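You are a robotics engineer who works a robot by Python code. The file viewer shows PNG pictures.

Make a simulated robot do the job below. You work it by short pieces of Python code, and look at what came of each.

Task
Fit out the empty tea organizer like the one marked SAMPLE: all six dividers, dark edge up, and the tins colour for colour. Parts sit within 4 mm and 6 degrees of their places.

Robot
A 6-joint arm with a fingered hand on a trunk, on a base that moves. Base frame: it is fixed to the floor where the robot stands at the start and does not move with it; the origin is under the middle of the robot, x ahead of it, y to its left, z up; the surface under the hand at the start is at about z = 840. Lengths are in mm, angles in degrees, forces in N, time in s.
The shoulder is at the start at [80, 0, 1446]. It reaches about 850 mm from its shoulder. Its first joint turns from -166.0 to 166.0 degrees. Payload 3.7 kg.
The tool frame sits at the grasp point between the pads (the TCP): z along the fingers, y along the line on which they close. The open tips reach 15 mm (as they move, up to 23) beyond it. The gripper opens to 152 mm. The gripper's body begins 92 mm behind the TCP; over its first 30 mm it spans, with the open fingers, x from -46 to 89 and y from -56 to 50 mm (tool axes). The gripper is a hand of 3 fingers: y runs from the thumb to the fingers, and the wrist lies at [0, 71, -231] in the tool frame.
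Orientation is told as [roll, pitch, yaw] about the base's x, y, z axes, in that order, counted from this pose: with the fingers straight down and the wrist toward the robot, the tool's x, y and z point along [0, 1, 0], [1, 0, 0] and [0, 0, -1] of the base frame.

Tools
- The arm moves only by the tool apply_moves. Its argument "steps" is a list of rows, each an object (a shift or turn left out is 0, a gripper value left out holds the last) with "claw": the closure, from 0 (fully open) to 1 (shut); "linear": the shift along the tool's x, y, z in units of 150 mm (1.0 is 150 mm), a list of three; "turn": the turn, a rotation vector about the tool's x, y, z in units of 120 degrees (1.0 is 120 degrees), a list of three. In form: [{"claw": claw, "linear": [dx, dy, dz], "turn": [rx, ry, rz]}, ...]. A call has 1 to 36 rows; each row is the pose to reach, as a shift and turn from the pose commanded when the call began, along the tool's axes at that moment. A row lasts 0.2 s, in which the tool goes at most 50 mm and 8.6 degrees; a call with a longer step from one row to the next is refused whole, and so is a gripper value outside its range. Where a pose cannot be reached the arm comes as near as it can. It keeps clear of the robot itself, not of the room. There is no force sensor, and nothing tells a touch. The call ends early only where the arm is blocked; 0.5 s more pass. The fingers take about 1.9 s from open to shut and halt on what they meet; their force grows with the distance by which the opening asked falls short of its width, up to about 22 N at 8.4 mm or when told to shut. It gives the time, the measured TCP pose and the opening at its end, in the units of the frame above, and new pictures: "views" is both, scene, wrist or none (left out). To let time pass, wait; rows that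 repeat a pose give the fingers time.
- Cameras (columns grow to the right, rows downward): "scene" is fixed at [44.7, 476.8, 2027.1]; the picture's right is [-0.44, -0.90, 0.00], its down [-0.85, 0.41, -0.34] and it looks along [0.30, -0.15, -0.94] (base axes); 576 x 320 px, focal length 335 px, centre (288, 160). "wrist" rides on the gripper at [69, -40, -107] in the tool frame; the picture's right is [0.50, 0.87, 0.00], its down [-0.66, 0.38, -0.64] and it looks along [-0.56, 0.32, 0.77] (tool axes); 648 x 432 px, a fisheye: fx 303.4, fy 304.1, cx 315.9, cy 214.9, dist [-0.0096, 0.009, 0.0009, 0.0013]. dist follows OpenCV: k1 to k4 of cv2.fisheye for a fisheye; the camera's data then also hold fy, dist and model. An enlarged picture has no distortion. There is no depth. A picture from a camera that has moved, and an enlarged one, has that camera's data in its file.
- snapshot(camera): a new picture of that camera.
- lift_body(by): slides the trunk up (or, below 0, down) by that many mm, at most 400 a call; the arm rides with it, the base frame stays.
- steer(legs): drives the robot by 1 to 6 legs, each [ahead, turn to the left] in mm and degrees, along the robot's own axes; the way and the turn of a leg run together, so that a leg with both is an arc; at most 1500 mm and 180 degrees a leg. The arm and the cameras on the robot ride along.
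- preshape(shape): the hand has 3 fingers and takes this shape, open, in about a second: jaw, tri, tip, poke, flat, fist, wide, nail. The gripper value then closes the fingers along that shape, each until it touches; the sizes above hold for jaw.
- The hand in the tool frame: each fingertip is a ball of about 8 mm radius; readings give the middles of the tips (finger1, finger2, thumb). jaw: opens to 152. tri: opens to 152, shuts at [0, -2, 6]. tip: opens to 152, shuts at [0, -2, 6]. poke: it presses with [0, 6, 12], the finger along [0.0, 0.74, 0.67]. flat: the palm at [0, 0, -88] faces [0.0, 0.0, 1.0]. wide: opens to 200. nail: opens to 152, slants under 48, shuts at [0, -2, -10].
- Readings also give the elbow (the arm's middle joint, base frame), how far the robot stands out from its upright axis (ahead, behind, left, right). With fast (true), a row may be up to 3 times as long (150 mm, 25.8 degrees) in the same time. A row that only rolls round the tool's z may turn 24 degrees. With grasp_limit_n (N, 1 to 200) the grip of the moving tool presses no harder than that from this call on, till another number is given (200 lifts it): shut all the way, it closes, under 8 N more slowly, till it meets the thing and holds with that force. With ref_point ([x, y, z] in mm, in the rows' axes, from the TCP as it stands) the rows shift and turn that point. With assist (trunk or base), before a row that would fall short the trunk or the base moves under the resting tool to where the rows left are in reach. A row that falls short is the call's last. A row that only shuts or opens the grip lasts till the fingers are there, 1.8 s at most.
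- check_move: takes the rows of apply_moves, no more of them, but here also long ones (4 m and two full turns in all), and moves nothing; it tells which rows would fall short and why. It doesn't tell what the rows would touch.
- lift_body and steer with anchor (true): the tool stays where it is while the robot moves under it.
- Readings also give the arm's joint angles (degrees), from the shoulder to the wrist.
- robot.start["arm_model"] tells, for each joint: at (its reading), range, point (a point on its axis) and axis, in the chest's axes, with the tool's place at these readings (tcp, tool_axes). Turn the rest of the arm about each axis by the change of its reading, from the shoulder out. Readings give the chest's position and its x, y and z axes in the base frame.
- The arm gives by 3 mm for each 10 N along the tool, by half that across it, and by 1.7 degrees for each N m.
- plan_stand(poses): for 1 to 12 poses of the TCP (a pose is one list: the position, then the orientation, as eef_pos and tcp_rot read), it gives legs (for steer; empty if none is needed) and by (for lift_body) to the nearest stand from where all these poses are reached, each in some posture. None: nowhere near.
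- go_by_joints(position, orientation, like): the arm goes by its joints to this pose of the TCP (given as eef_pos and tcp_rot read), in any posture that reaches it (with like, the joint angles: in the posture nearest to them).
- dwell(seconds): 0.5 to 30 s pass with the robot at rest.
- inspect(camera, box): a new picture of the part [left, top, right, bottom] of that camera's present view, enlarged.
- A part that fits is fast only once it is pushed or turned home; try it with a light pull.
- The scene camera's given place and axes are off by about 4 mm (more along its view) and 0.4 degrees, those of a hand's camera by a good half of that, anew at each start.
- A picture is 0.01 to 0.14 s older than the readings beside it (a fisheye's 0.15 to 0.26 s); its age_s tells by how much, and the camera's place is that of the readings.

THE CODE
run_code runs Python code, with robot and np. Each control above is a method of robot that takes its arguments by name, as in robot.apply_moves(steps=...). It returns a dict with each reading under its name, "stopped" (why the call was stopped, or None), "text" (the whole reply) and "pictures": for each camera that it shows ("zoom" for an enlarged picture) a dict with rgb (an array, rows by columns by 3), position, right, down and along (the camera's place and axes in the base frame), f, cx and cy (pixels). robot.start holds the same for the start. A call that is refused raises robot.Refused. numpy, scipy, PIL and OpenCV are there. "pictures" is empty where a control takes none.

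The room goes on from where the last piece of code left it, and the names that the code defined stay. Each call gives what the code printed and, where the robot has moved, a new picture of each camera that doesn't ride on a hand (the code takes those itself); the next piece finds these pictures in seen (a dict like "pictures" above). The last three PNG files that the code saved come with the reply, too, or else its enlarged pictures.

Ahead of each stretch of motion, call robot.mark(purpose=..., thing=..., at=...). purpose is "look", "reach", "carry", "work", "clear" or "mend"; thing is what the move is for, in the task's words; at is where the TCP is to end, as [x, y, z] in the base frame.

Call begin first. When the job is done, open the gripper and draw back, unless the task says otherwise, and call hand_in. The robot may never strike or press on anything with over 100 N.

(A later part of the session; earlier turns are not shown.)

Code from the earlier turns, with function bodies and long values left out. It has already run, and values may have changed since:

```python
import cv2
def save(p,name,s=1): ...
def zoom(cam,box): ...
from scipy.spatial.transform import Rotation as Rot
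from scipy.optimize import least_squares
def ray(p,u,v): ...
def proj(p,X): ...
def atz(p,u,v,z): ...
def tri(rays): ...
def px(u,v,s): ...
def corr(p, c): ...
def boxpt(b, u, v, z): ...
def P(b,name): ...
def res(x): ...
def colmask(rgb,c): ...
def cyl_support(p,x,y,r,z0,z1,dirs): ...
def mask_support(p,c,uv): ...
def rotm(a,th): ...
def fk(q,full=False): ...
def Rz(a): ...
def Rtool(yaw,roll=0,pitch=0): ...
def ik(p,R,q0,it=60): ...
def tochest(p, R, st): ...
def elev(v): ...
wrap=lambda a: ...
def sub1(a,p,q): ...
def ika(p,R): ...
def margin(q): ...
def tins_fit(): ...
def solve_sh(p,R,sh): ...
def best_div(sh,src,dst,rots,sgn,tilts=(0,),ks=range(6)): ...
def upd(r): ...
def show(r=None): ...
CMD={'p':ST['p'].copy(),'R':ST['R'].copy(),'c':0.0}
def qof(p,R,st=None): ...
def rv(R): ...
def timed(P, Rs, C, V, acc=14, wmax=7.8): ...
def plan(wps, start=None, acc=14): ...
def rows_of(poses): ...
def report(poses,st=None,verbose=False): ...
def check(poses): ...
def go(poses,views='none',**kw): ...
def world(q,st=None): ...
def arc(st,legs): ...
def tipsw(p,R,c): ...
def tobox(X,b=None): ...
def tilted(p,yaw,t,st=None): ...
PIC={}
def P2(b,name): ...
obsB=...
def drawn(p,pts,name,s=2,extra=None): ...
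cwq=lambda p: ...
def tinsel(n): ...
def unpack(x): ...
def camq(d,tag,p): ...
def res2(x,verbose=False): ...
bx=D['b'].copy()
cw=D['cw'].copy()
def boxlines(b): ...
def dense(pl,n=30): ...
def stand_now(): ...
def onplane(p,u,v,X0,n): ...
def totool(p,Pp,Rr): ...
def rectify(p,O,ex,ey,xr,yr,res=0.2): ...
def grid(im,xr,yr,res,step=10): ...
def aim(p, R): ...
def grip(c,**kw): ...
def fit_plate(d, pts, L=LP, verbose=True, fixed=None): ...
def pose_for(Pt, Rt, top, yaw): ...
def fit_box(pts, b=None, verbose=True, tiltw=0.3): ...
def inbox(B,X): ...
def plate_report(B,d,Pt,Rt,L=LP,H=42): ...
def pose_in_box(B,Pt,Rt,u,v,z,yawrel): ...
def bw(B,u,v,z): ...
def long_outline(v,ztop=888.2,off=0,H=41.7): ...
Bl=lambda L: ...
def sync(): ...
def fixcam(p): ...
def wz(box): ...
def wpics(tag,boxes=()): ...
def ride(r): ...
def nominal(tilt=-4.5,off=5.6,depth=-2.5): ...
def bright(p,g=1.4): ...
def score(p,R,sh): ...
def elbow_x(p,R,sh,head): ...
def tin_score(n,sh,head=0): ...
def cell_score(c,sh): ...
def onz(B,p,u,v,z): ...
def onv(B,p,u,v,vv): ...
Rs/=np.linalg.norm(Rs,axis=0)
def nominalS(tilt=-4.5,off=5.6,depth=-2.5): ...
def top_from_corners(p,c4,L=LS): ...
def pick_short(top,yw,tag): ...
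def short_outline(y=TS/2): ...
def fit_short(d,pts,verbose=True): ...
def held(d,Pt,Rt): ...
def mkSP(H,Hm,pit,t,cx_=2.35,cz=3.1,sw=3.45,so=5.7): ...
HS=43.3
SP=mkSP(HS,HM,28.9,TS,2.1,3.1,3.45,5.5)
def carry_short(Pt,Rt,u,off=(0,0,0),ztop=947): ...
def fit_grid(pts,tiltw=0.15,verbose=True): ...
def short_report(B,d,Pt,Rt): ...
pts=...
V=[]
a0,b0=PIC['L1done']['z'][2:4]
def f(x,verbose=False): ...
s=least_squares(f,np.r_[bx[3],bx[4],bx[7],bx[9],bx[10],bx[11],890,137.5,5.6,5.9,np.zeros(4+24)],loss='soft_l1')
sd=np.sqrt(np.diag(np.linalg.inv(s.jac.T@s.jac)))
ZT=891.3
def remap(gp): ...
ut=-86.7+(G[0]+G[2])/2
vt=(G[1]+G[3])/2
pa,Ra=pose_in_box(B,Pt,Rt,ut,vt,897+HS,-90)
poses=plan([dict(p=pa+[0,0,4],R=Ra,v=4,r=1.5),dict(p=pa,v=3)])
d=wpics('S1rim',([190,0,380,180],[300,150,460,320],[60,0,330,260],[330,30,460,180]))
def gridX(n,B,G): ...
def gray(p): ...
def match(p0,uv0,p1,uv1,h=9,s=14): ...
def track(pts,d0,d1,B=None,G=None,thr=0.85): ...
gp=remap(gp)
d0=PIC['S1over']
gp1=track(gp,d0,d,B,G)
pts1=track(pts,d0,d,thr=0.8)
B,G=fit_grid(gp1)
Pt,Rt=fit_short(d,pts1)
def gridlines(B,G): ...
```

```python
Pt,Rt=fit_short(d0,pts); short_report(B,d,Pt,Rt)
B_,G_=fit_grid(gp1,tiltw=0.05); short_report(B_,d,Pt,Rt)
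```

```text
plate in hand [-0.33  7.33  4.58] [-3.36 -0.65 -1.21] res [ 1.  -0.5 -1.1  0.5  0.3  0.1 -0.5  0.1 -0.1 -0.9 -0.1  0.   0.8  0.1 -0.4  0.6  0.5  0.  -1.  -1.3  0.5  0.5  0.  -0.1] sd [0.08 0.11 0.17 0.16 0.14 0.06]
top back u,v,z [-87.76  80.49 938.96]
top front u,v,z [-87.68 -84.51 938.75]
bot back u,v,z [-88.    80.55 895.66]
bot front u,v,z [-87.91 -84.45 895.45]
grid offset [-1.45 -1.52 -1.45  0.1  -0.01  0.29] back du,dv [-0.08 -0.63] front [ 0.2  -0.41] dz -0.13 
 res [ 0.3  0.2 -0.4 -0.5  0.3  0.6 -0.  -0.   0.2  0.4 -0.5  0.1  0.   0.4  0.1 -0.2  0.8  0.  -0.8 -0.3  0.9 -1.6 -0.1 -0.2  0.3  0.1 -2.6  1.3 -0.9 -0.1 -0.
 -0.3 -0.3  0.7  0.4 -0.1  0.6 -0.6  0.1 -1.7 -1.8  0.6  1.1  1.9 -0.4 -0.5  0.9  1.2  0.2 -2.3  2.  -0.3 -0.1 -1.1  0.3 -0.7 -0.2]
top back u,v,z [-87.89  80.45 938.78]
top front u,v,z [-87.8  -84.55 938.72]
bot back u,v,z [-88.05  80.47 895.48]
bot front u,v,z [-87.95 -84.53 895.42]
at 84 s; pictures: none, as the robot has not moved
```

```python
BX=([190,0,380,180],[300,150,460,320],[60,0,330,260],[330,30,460,180])
def step_to(tag,dprev,gpp,B,G,z,u0,frac=1.0,rot=True,v=3):
    ut=u0+(G[0]+G[2])/2; vt=(G[1]+G[3])/2
    pa,Ra=pose_in_box(B,Pt,Rt,ut,vt,z+HS,-90)
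    if not rot: 
        # keep the hand's turn; put the plate's middle at the aim
        Ra=CMD['R']; pa=bw(B,ut,vt,z+HS/2)-Ra@(Pt+Rt@[0,0,-HS/2])
    dl=pa-CMD['p']; dl[:2]*=frac; pa=CMD['p']+dl; print('move',dl.round(2),rv(Ra@CMD['R'].T).round(2))
    wp=[dict(p=pa,R=Ra,v=v)]
    if dl[2]<-5: wp=[dict(p=[pa[0],pa[1],CMD['p'][2]-3],R=Ra,v=3,r=1)]+wp
    go(plan(wp)); d=wpics(tag,BX)
    g=track(gpp,dprev,d,B,G); B,G=fit_grid(g); short_report(B,d,Pt,Rt); return d,g,B,G
d2,gp2,B,G=step_to('S1b',d,gp1,B,G,893.5,-86.7,rot=False)
drawn(corr(bright(d2['z'][0],1.2),cw),gridlines(B,G)+held(d2,Pt,Rt),'a.png')
```

```text
move [ 1.71  0.82 -2.05] [0. 0. 0.]
err [-1.1 -0.5  0.5] [-0.37 -0.11 -0.1 ]
t 84.9 pos [510.5, -150.6, 930.6] rot [3.7, -1.2, -163.4] w 1.2 stopped None
 q [108.4, 36.5, 0.0, 67.3, 36.4, -89.0, 107.8] base [133.2, 205.2, 49.9] chest [133.9, 204.1, 1386.8]
 tips [[12.1, 7.2, 4.8], [-5.8, 2.4, 5.0], [0.9, -5.8, 5.9]]
tracked 25 of 25
grid offset [-0.41 -0.74 -2.    0.27  0.02  0.27] back du,dv [-0.05 -0.6 ] front [ 0.21 -0.5 ] dz -0.23 
 res [ 0.4  0.4 -0.3 -0.2  0.3  0.6 -0.1  0.   0.3  0.2 -0.6 -0.  -0.   0.1  0.  -0.5  0.7  0.  -0.8 -0.3  0.5 -1.7 -0.4 -0.3  0.5 -0.1 -2.7  1.2 -0.7  0.1  0.3
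 -0.7 -0.1  0.8  0.7 -0.1  0.  -0.2 -0.  -1.3 -1.2  0.6  0.3  2.8  0.1 -0.5  0.6  1.5 -0.1 -1.3  1.8  0.1 -0.1 -1.   0.3 -0.8 -0.3]
top back u,v,z [-87.53  81.04 937.64]
top front u,v,z [-87.48 -83.96 937.35]
bot back u,v,z [-87.81  81.12 894.34]
bot front u,v,z [-87.75 -83.88 894.05]
at 85 s; pictures: scene, a.png
```

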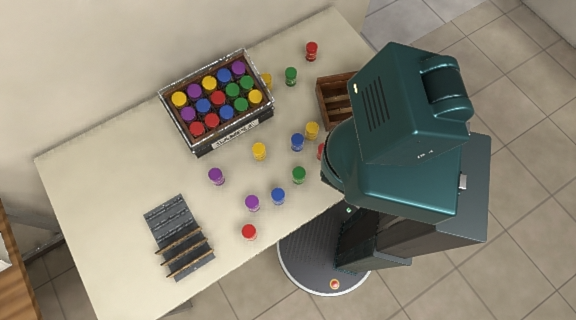

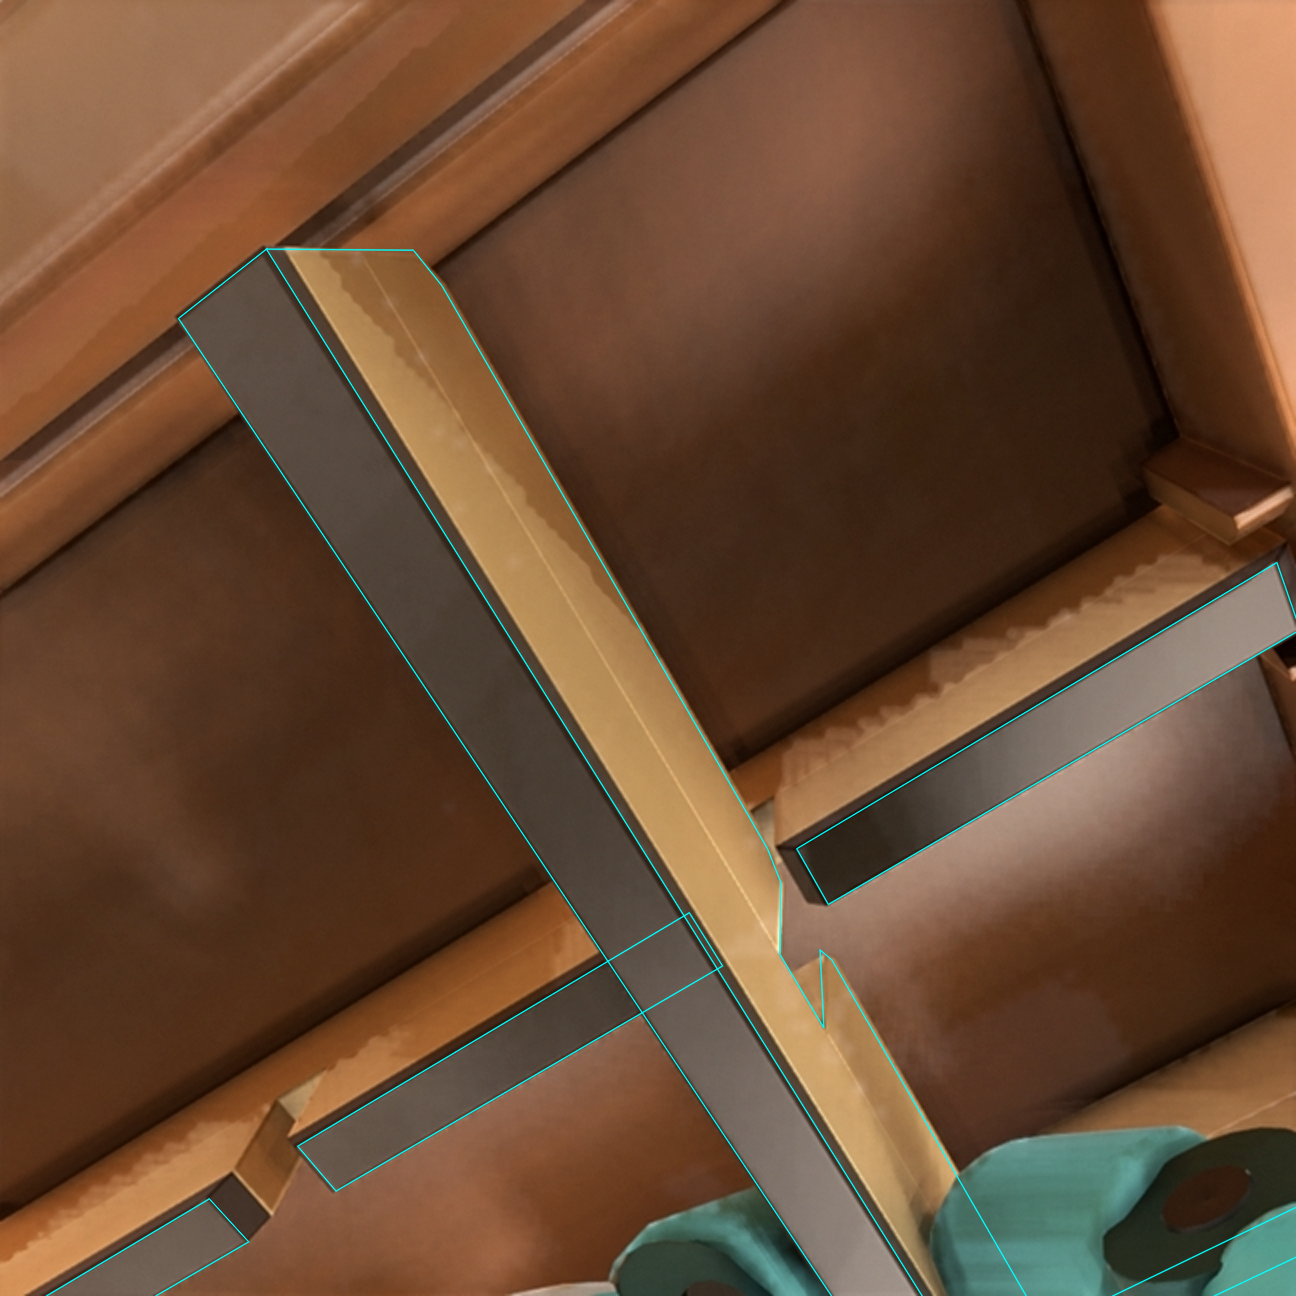

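```python
d3=wpics('S1c',BX); print(d3['z'][0]['age_s'], d3['z'][0]['given'],d2['z'][0]['given'])
g=track(gp2,d2,d3,B,G); B,G=fit_grid(g); short_report(B,d3,Pt,Rt); gp3=g
```

```text
0.182 [ 570.8 -198.8 1039.4] [ 570.8 -198.8 1039.4]
tracked 25 of 25
grid offset [-0.41 -0.74 -2.    0.28  0.02  0.27] back du,dv [-0.05 -0.61] front [ 0.21 -0.5 ] dz -0.22 
 res [ 0.4  0.3 -0.3 -0.1  0.4  0.6 -0.1  0.   0.3  0.2 -0.6 -0.  -0.   0.1  0.  -0.5  0.7  0.  -0.8 -0.3  0.6 -1.6 -0.4 -0.4  0.5 -0.1 -2.7  1.2 -0.7  0.1  0.3
 -0.7 -0.1  0.8  0.6 -0.1  0.  -0.2  0.  -1.3 -1.2  0.6  0.3  2.8  0.1 -0.5  0.7  1.5 -0.1 -1.3  1.8  0.1 -0.1 -1.   0.3 -0.8 -0.3]
top back u,v,z [-87.53  81.04 937.64]
top front u,v,z [-87.48 -83.96 937.35]
bot back u,v,z [-87.8   81.12 894.34]
bot front u,v,z [-87.75 -83.88 894.05]
at 85 s; pictures: 254_zoom.png, 255_zoom.png, 256_zoom.png
```

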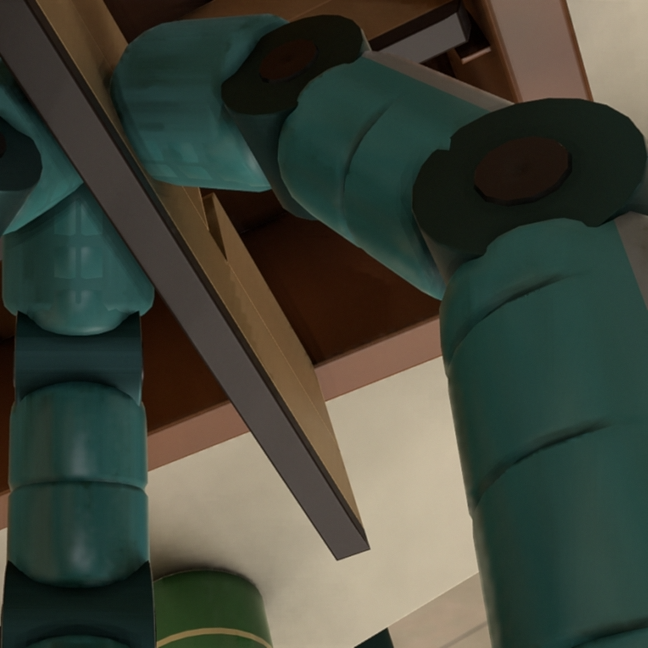

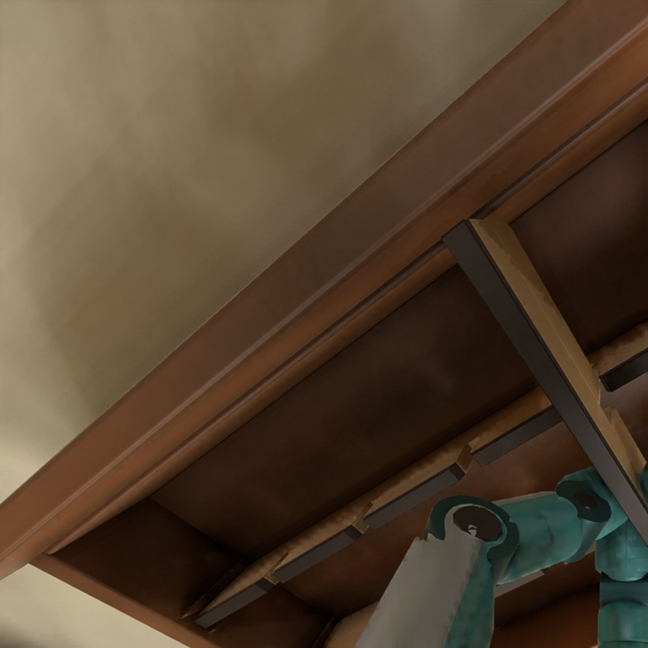

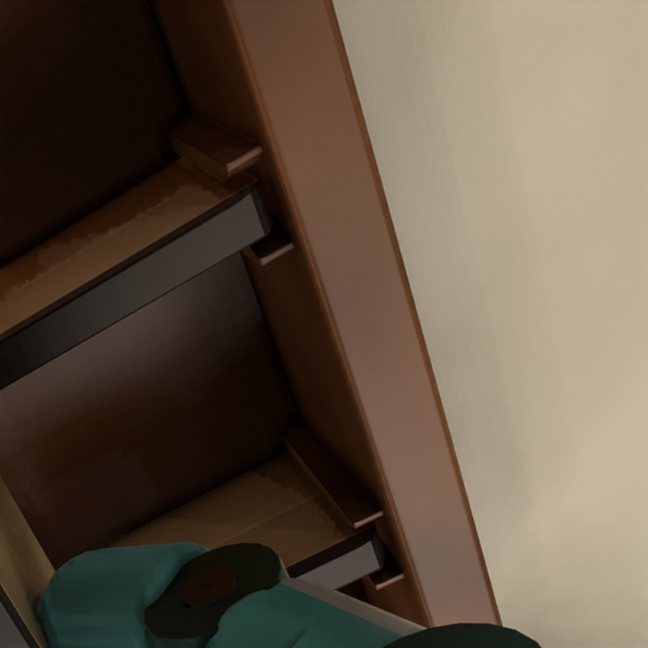

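```python
r=robot.dwell(seconds=0.5); upd(r); show()
d4=wpics('S1d',BX)
gp4=track(gp3,d3,d4,B,G); B,G=fit_grid(gp4); short_report(B,d4,Pt,Rt)
drawn(corr(bright(d4['z'][0],1.2),cw),gridlines(B,G)+held(d4,Pt,Rt),'a.png'); drawn(corr(bright(d4['z'][1],1.2),cw),gridlines(B,G)+held(d4,Pt,Rt),'b.png')
```

```text
t 85.4 pos [510.5, -150.5, 930.5] rot [3.7, -1.2, -163.3] w 1.2 stopped None
 q [108.4, 36.5, 0.0, 67.3, 36.4, -89.0, 107.8] base [133.2, 205.2, 49.9] chest [133.9, 204.1, 1386.8]
 tips [[12.1, 7.2, 4.8], [-5.8, 2.4, 5.0], [0.9, -5.8, 5.9]]
tracked 19 of 25
grid offset [-1.11 -1.94 -0.4   0.22 -0.07  0.27] back du,dv [-0.34 -0.43] front [ 0.2  -0.35] dz -0.05 
 res [ 0.3  0.4 -0.5  0.1  0.5  0.2 -0.2 -0.2  0.9  0.  -0.9 -0.2  1.  -1.2 -2.   0.3 -1.1 -0.   0.  -0.9  0.2  0.4  0.5 -0.2  0.1  0.4  0.  -1.2 -1.2  0.5  0.5
  2.6 -0.2 -0.3  0.5  2.1  0.2 -1.1  1.5 -0.5 -0.6 -0.7  0.3 -0.6 -0.1]
top back u,v,z [-86.21  81.52 935.84]
top front u,v,z [-86.18 -83.48 935.85]
bot back u,v,z [-86.47  81.51 892.54]
bot front u,v,z [-86.43 -83.49 892.55]
at 85 s; pictures: scene, a.png, b.png
```

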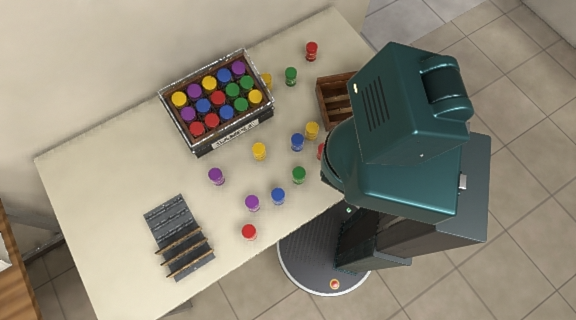

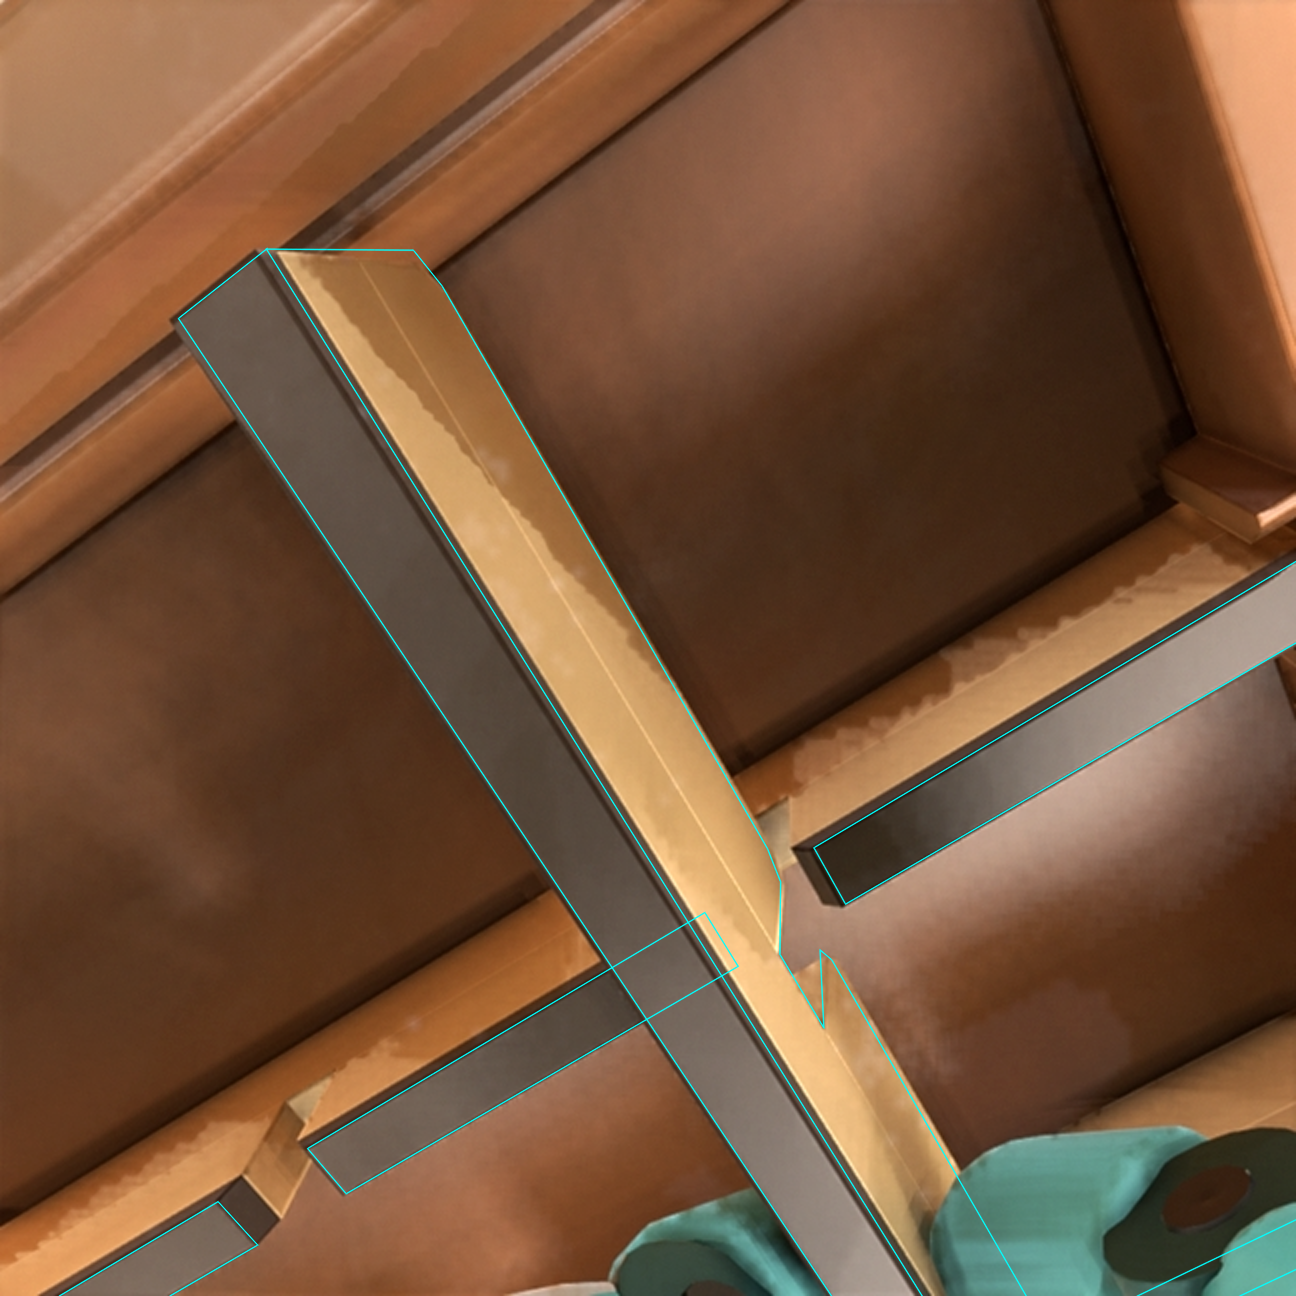

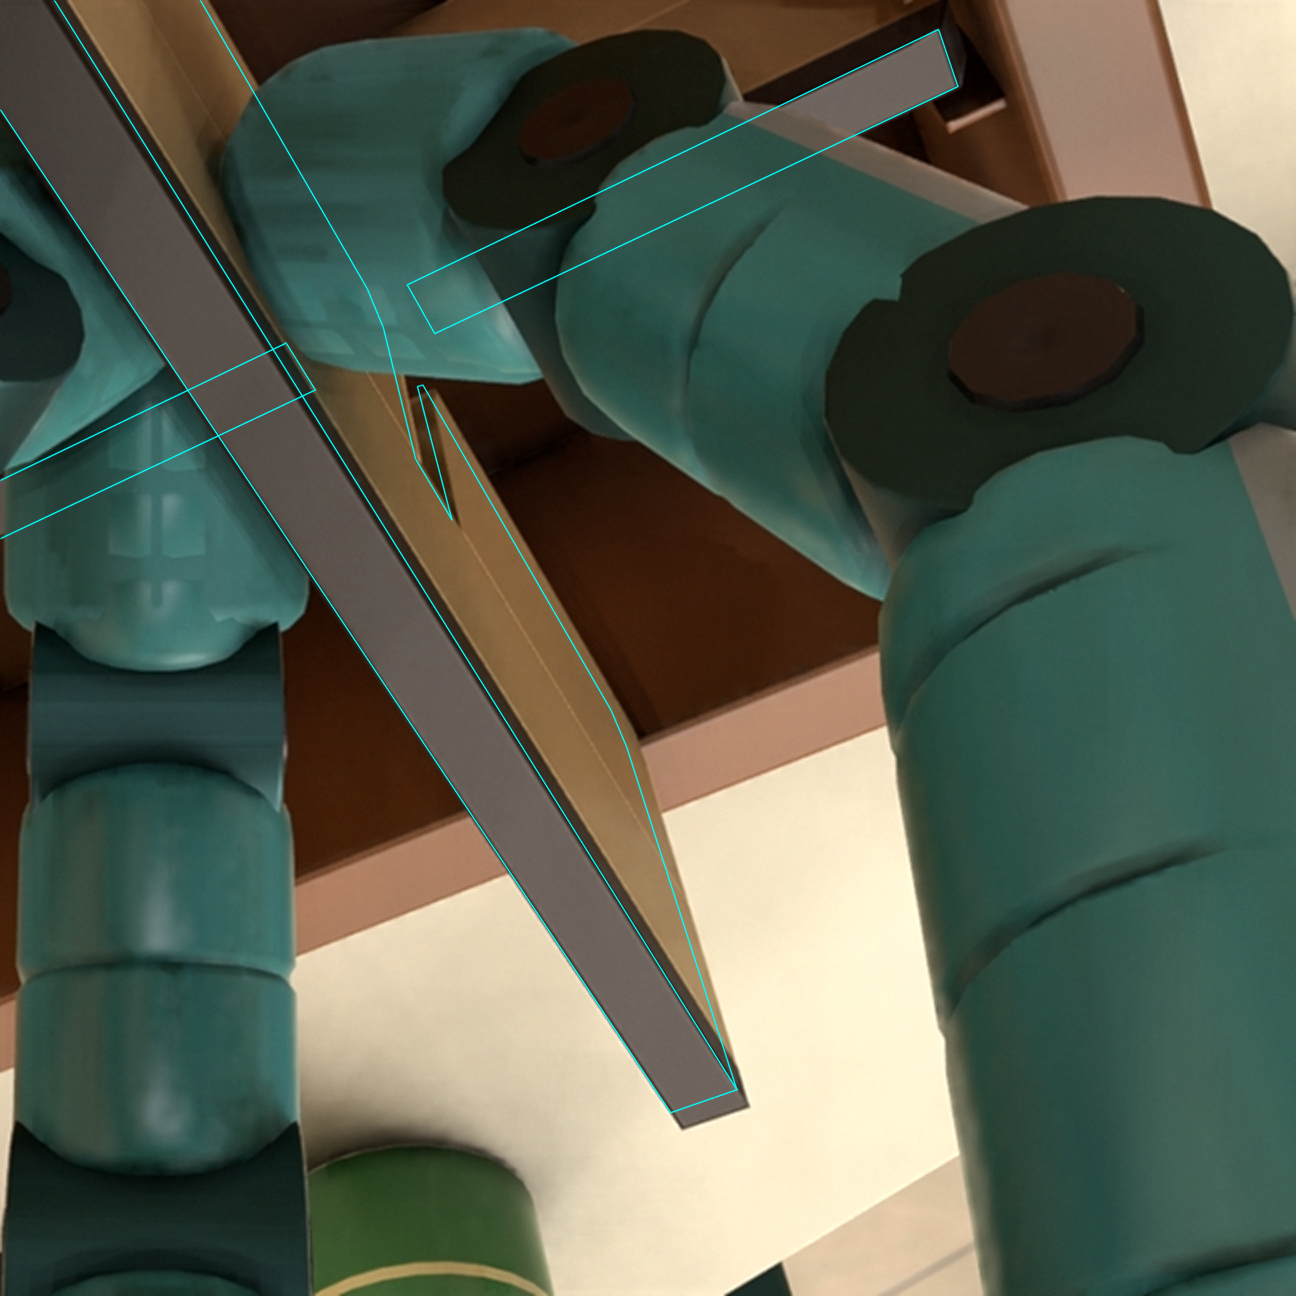

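```python
a,b=d4['z'][:2]
pts=[(a,'n-',170,320),(a,'n+',258,250),(a,'nce',413,253),(a,'ns_c',824,1029),(b,'f-',683,1129),(b,'f+',749,1106),(b,'fcb',631,725),(b,'fs_c',460,526),(b,'fs_b',434,393)]
Pt,Rt=fit_short(d4,pts); short_report(B,d4,Pt,Rt)
drawn(corr(bright(a,1.2),cw),held(d4,Pt,Rt),'a.png')
```

```text
plate in hand [-0.57  7.44  5.4 ] [-2.82 -1.47 -0.77] res [-0.3 -0.1 -0.6 -0.4  1.4  1.4  0.6  0.3 -0.3 -0.1  0.5 -0.  -1.5 -0.5  0.5  0.8 -0.1 -0.9] sd [0.08 0.12 0.27 0.22 0.22 0.08]
top back u,v,z [-85.67  81.74 935.47]
top front u,v,z [-86.81 -83.24 937.89]
bot back u,v,z [-86.35  81.11 892.18]
bot front u,v,z [-87.49 -83.87 894.6 ]
at 85 s; pictures: a.png
```

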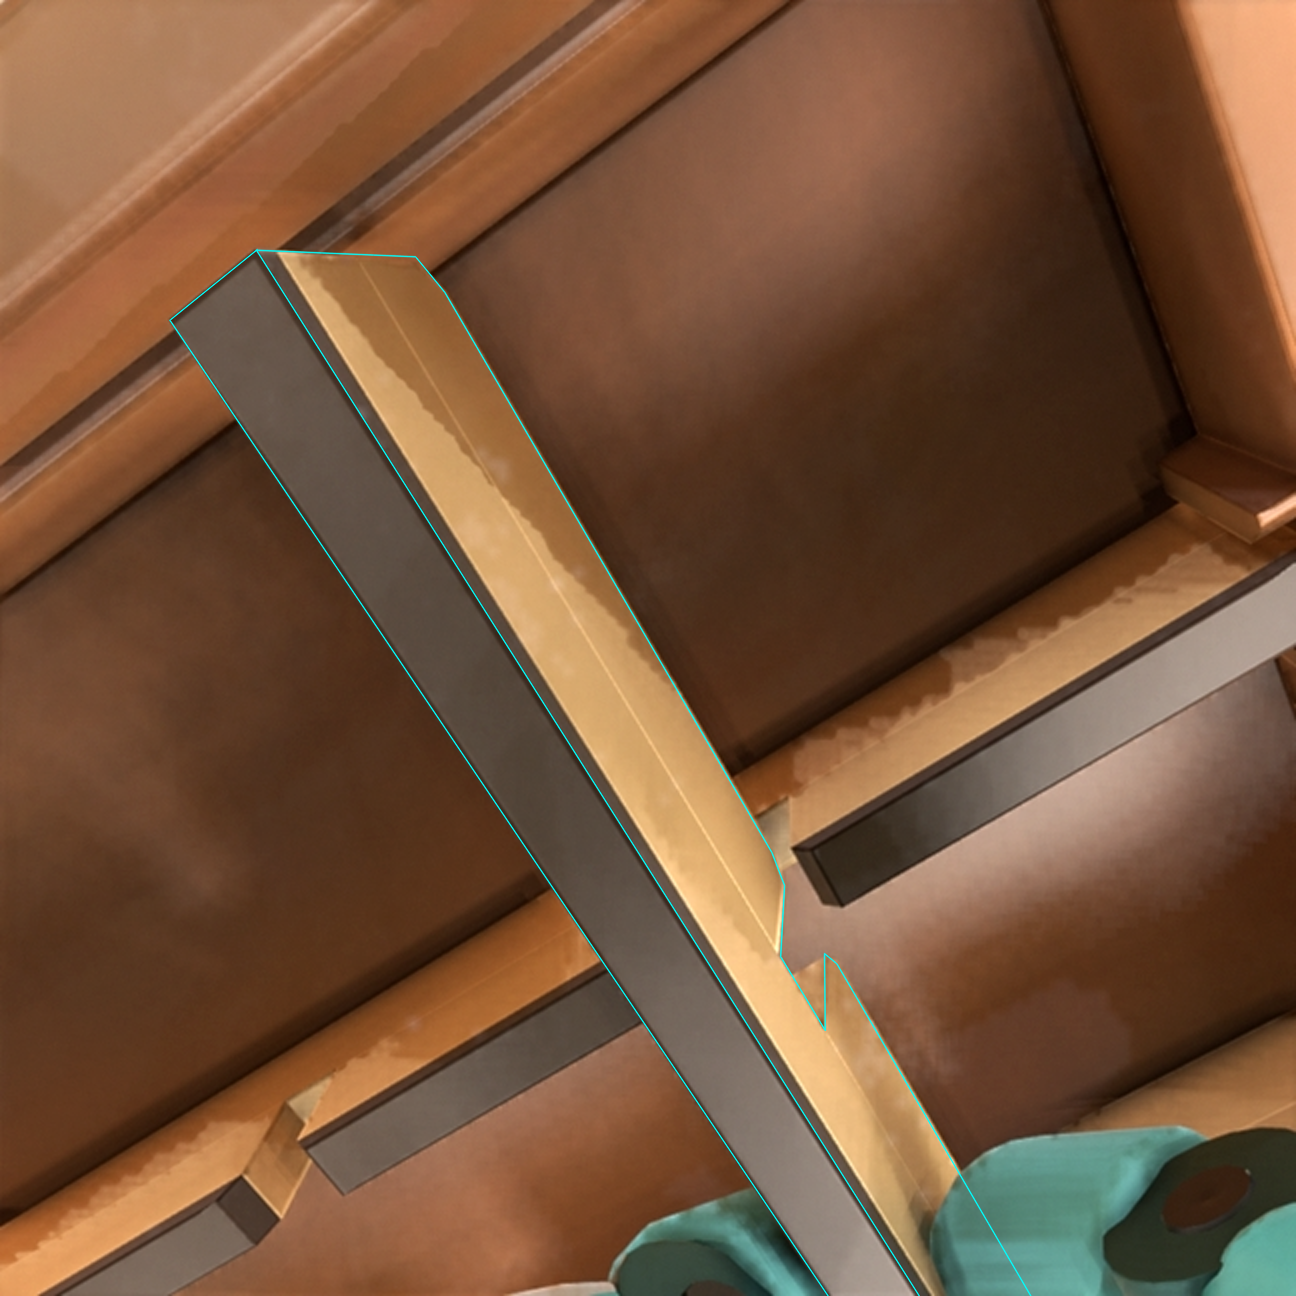

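```python
def hold(poses,n=2): return poses+[poses[-1]]*n
ut=-86.7
pa,Ra=pose_in_box(B,Pt,Rt,ut,0.1,893.3+HS,-90); pb,Rb=pose_in_box(B,Pt,Rt,ut,0.1,878+HS,-90)
print(pa-CMD['p'],rv(Ra@CMD['R'].T))
poses=[(pa,Ra,1.0)]+plan([dict(p=pb,R=Rb,v=4)],start=dict(p=pa,R=Ra,c=1.0))
r=go(hold(poses)); d5=wpics('S1e',BX)
gp5=track(gp4,d4,d5,B,G,thr=0.8); B,G=fit_grid(gp5); short_report(B,d5,Pt,Rt)
drawn(corr(bright(d5['z'][0],1.2),cw),gridlines(B,G)+held(d5,Pt,Rt),'a.png'); drawn(corr(bright(d5['z'][1],1.2),cw),gridlines(B,G)+held(d5,Pt,Rt),'b.png')
```

```text
[ 0.86 -0.6   0.02] [ 0.66 -1.03 -0.41]
err [ 0.1 -0.  -0.7] [-0.42 -0.04 -0.11]
t 86.9 pos [512.5, -150.6, 914.1] rot [3.4, -0.1, -163.8] w 1.2 stopped None
 q [108.8, 36.3, 0.0, 64.0, 37.5, -86.1, 106.0] base [133.2, 205.2, 49.9] chest [133.9, 204.2, 1386.8]
 tips [[12.1, 7.2, 4.8], [-5.8, 2.4, 5.0], [0.9, -5.8, 5.9]]
tracked 11 of 19
grid offset [-1.1  -2.17 -0.32  0.33 -0.24  0.32] back du,dv [-0.48 -0.35] front [ 0.09 -0.57] dz -0.19 
 res [-0.2 -0.1 -0.8 -0.3  3.2  2.7  0.8 -0.2 -1.  -0.  -0.4 -1.  -1.1  0.   0.8  1.8  0.  -0.5  0.3  1.8  0.5 -1.   2.2 -1.6 -0.8 -0.6  0.1 -0.9 -0.3]
top back u,v,z [-86.47  82.53 921.24]
top front u,v,z [-86.33 -82.47 921.64]
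bot back u,v,z [-86.58  82.42 877.94]
bot front u,v,z [-86.44 -82.58 878.34]
at 87 s; pictures: scene, a.png, b.png
```

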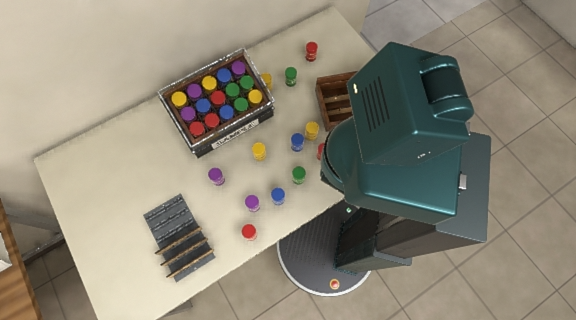

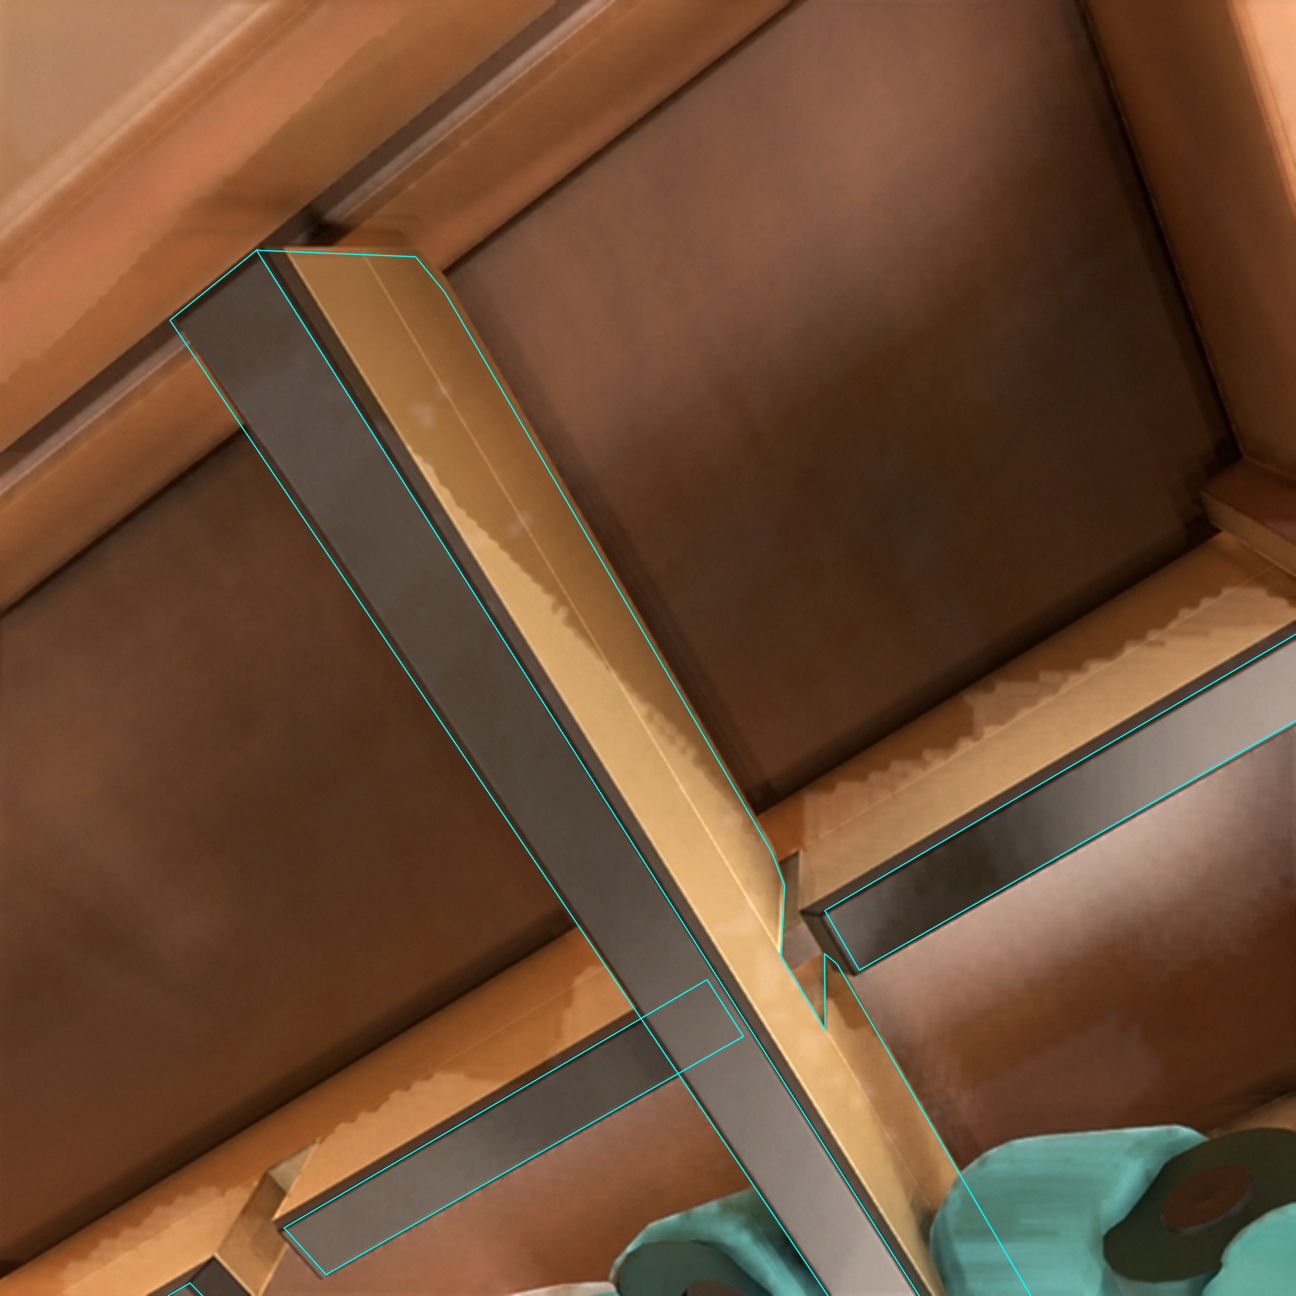

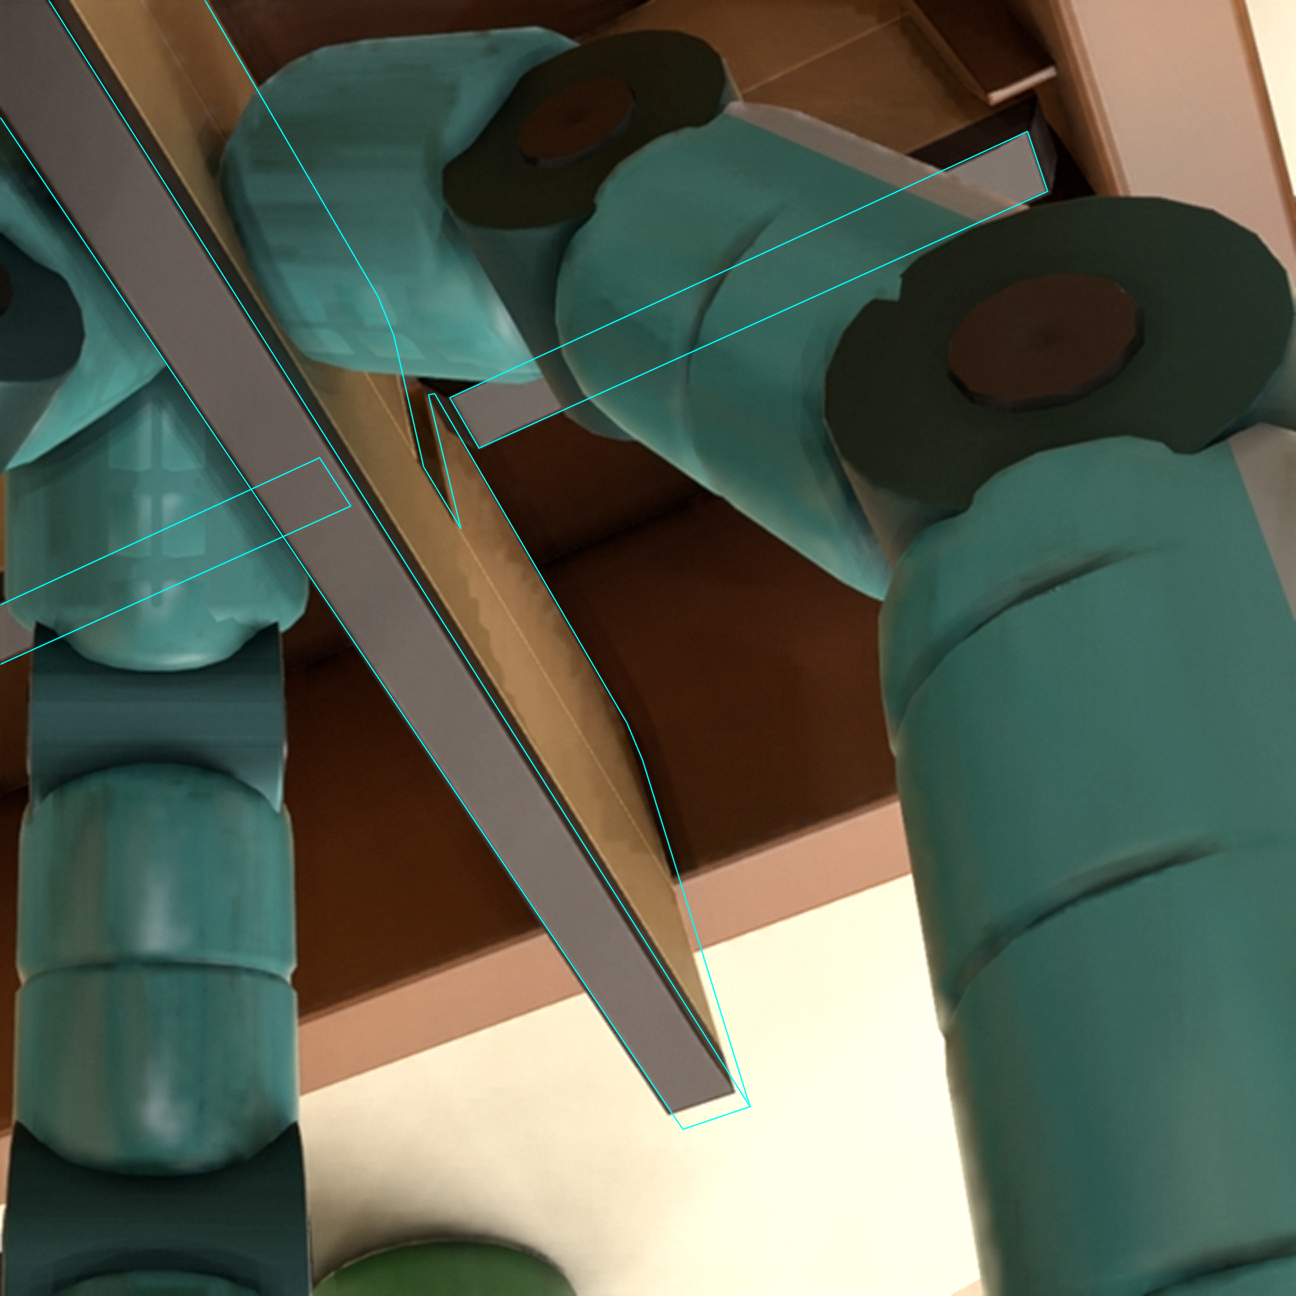

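```python
import inspect as _i
d6=wpics('S1f',BX)
print(SP)
d0=PIC['S1over']
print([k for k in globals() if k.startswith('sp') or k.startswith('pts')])
save(d6['full'],'a.png',2)
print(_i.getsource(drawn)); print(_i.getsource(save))
```

```text
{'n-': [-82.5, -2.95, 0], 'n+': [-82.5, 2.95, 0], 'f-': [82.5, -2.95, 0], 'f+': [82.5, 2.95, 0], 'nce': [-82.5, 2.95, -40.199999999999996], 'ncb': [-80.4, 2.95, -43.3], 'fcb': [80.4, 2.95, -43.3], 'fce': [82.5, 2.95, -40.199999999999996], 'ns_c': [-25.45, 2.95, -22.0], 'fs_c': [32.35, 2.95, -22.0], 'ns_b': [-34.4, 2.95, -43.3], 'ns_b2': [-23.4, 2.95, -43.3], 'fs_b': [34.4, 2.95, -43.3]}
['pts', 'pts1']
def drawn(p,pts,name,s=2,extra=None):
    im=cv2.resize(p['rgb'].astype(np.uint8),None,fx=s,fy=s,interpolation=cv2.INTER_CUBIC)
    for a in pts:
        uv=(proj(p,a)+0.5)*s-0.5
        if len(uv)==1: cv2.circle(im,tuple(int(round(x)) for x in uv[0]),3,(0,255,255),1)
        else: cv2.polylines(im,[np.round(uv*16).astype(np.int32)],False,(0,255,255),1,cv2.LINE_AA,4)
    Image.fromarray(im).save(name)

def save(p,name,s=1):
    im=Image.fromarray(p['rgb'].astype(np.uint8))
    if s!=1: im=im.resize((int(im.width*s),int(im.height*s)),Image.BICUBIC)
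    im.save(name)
at 87 s; pictures: a.png
```

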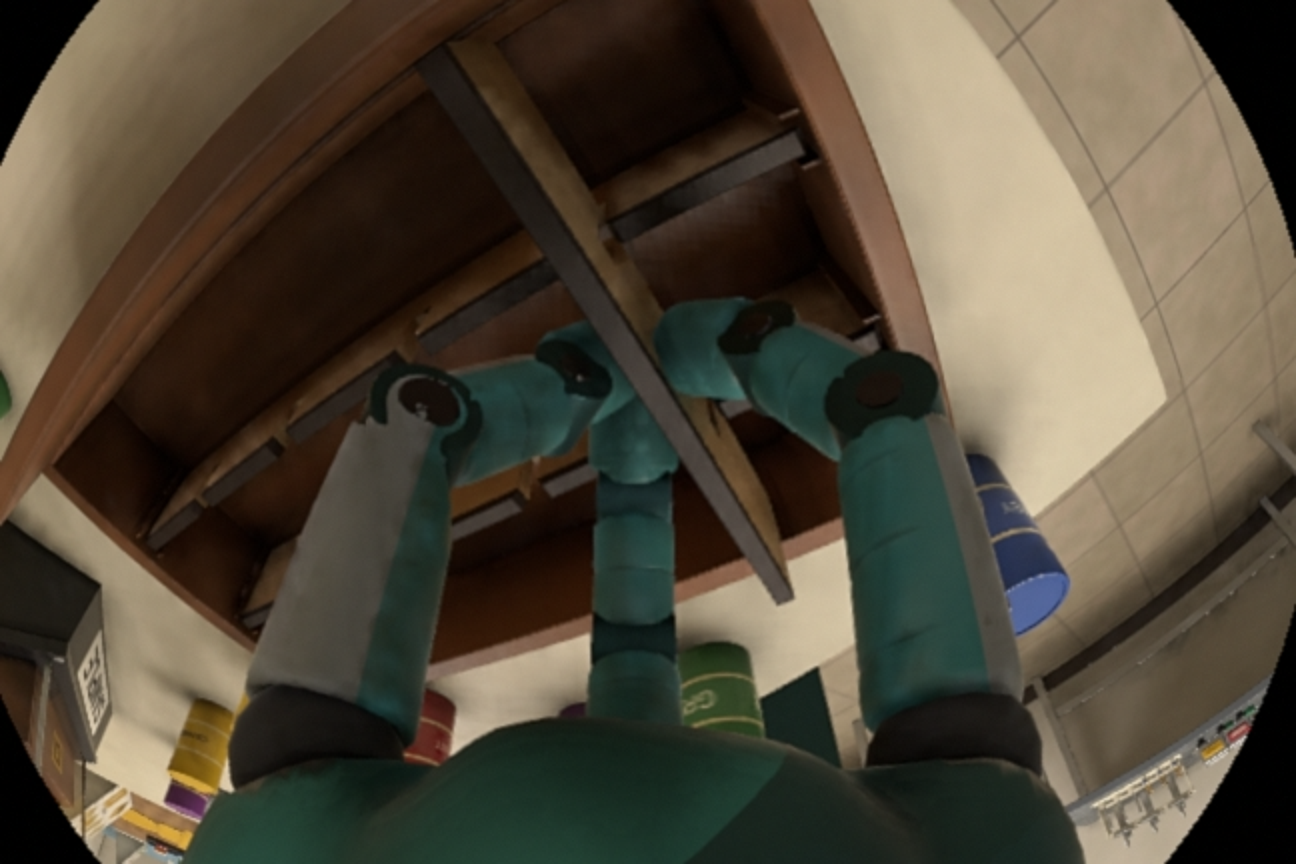

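```python
print([(n,u,v) for p,n,u,v in pts]); print([(n,u,v) for p,n,u,v in pts1])
Pa=Rs@np.array([-0.33,7.33,4.58]); Ra=Rs@Rot.from_rotvec(np.radians([-3.36,-0.65,-1.21])).as_matrix()
print(Pa,Pt)
short_report(B,d6,Pa,Ra); print(); short_report(B,d6,Pt,Rt)
for i,nm in enumerate(['a.png','b.png']):
    drawn(corr(bright(d6['z'][i]),cw),held(d6,Pa,Ra)+gridlines(B,G),nm)
```

```text
[('n-', 170, 320), ('n+', 258, 250), ('nce', 413, 253), ('ns_c', 824, 1029), ('f-', 683, 1129), ('f+', 749, 1106), ('fcb', 631, 725), ('fs_c', 460, 526), ('fs_b', 434, 393)]
[('nce', np.float64(426.6685568392277), np.float64(259.0058466074988)), ('ncb', np.float64(434.2243372797966), np.float64(268.1052348613739)), ('ns_c', np.float64(824.4905354082584), np.float64(1027.0804997831583)), ('ns_b', np.float64(778.4486690163612), np.float64(849.5774364471436)), ('ns_b2', np.float64(833.0498324148357), np.float64(960.4314785599709)), ('f-', np.float64(670.1289242506027), np.float64(1113.2219704389572)), ('f+', np.float64(735.4331077933311), np.float64(1091.3347568809986)), ('fs_c', np.float64(451.0872899591923), np.float64(517.5836915671825)), ('fs_b', np.float64(423.85118667781353), np.float64(383.20631743967533))]
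[ 6.51  3.38 -4.58] [ 6.73  3.22 -5.4 ]
top back u,v,z [-87.01  82.29 921.6 ]
top front u,v,z [-85.67 -82.69 919.62]
bot back u,v,z [-86.7   82.82 878.31]
bot front u,v,z [-85.36 -82.16 876.32]

top back u,v,z [-86.47  82.53 921.24]
top front u,v,z [-86.33 -82.47 921.64]
bot back u,v,z [-86.58  82.42 877.94]
bot front u,v,z [-86.44 -82.58 878.34]
at 87 s; pictures: a.png, b.png
```

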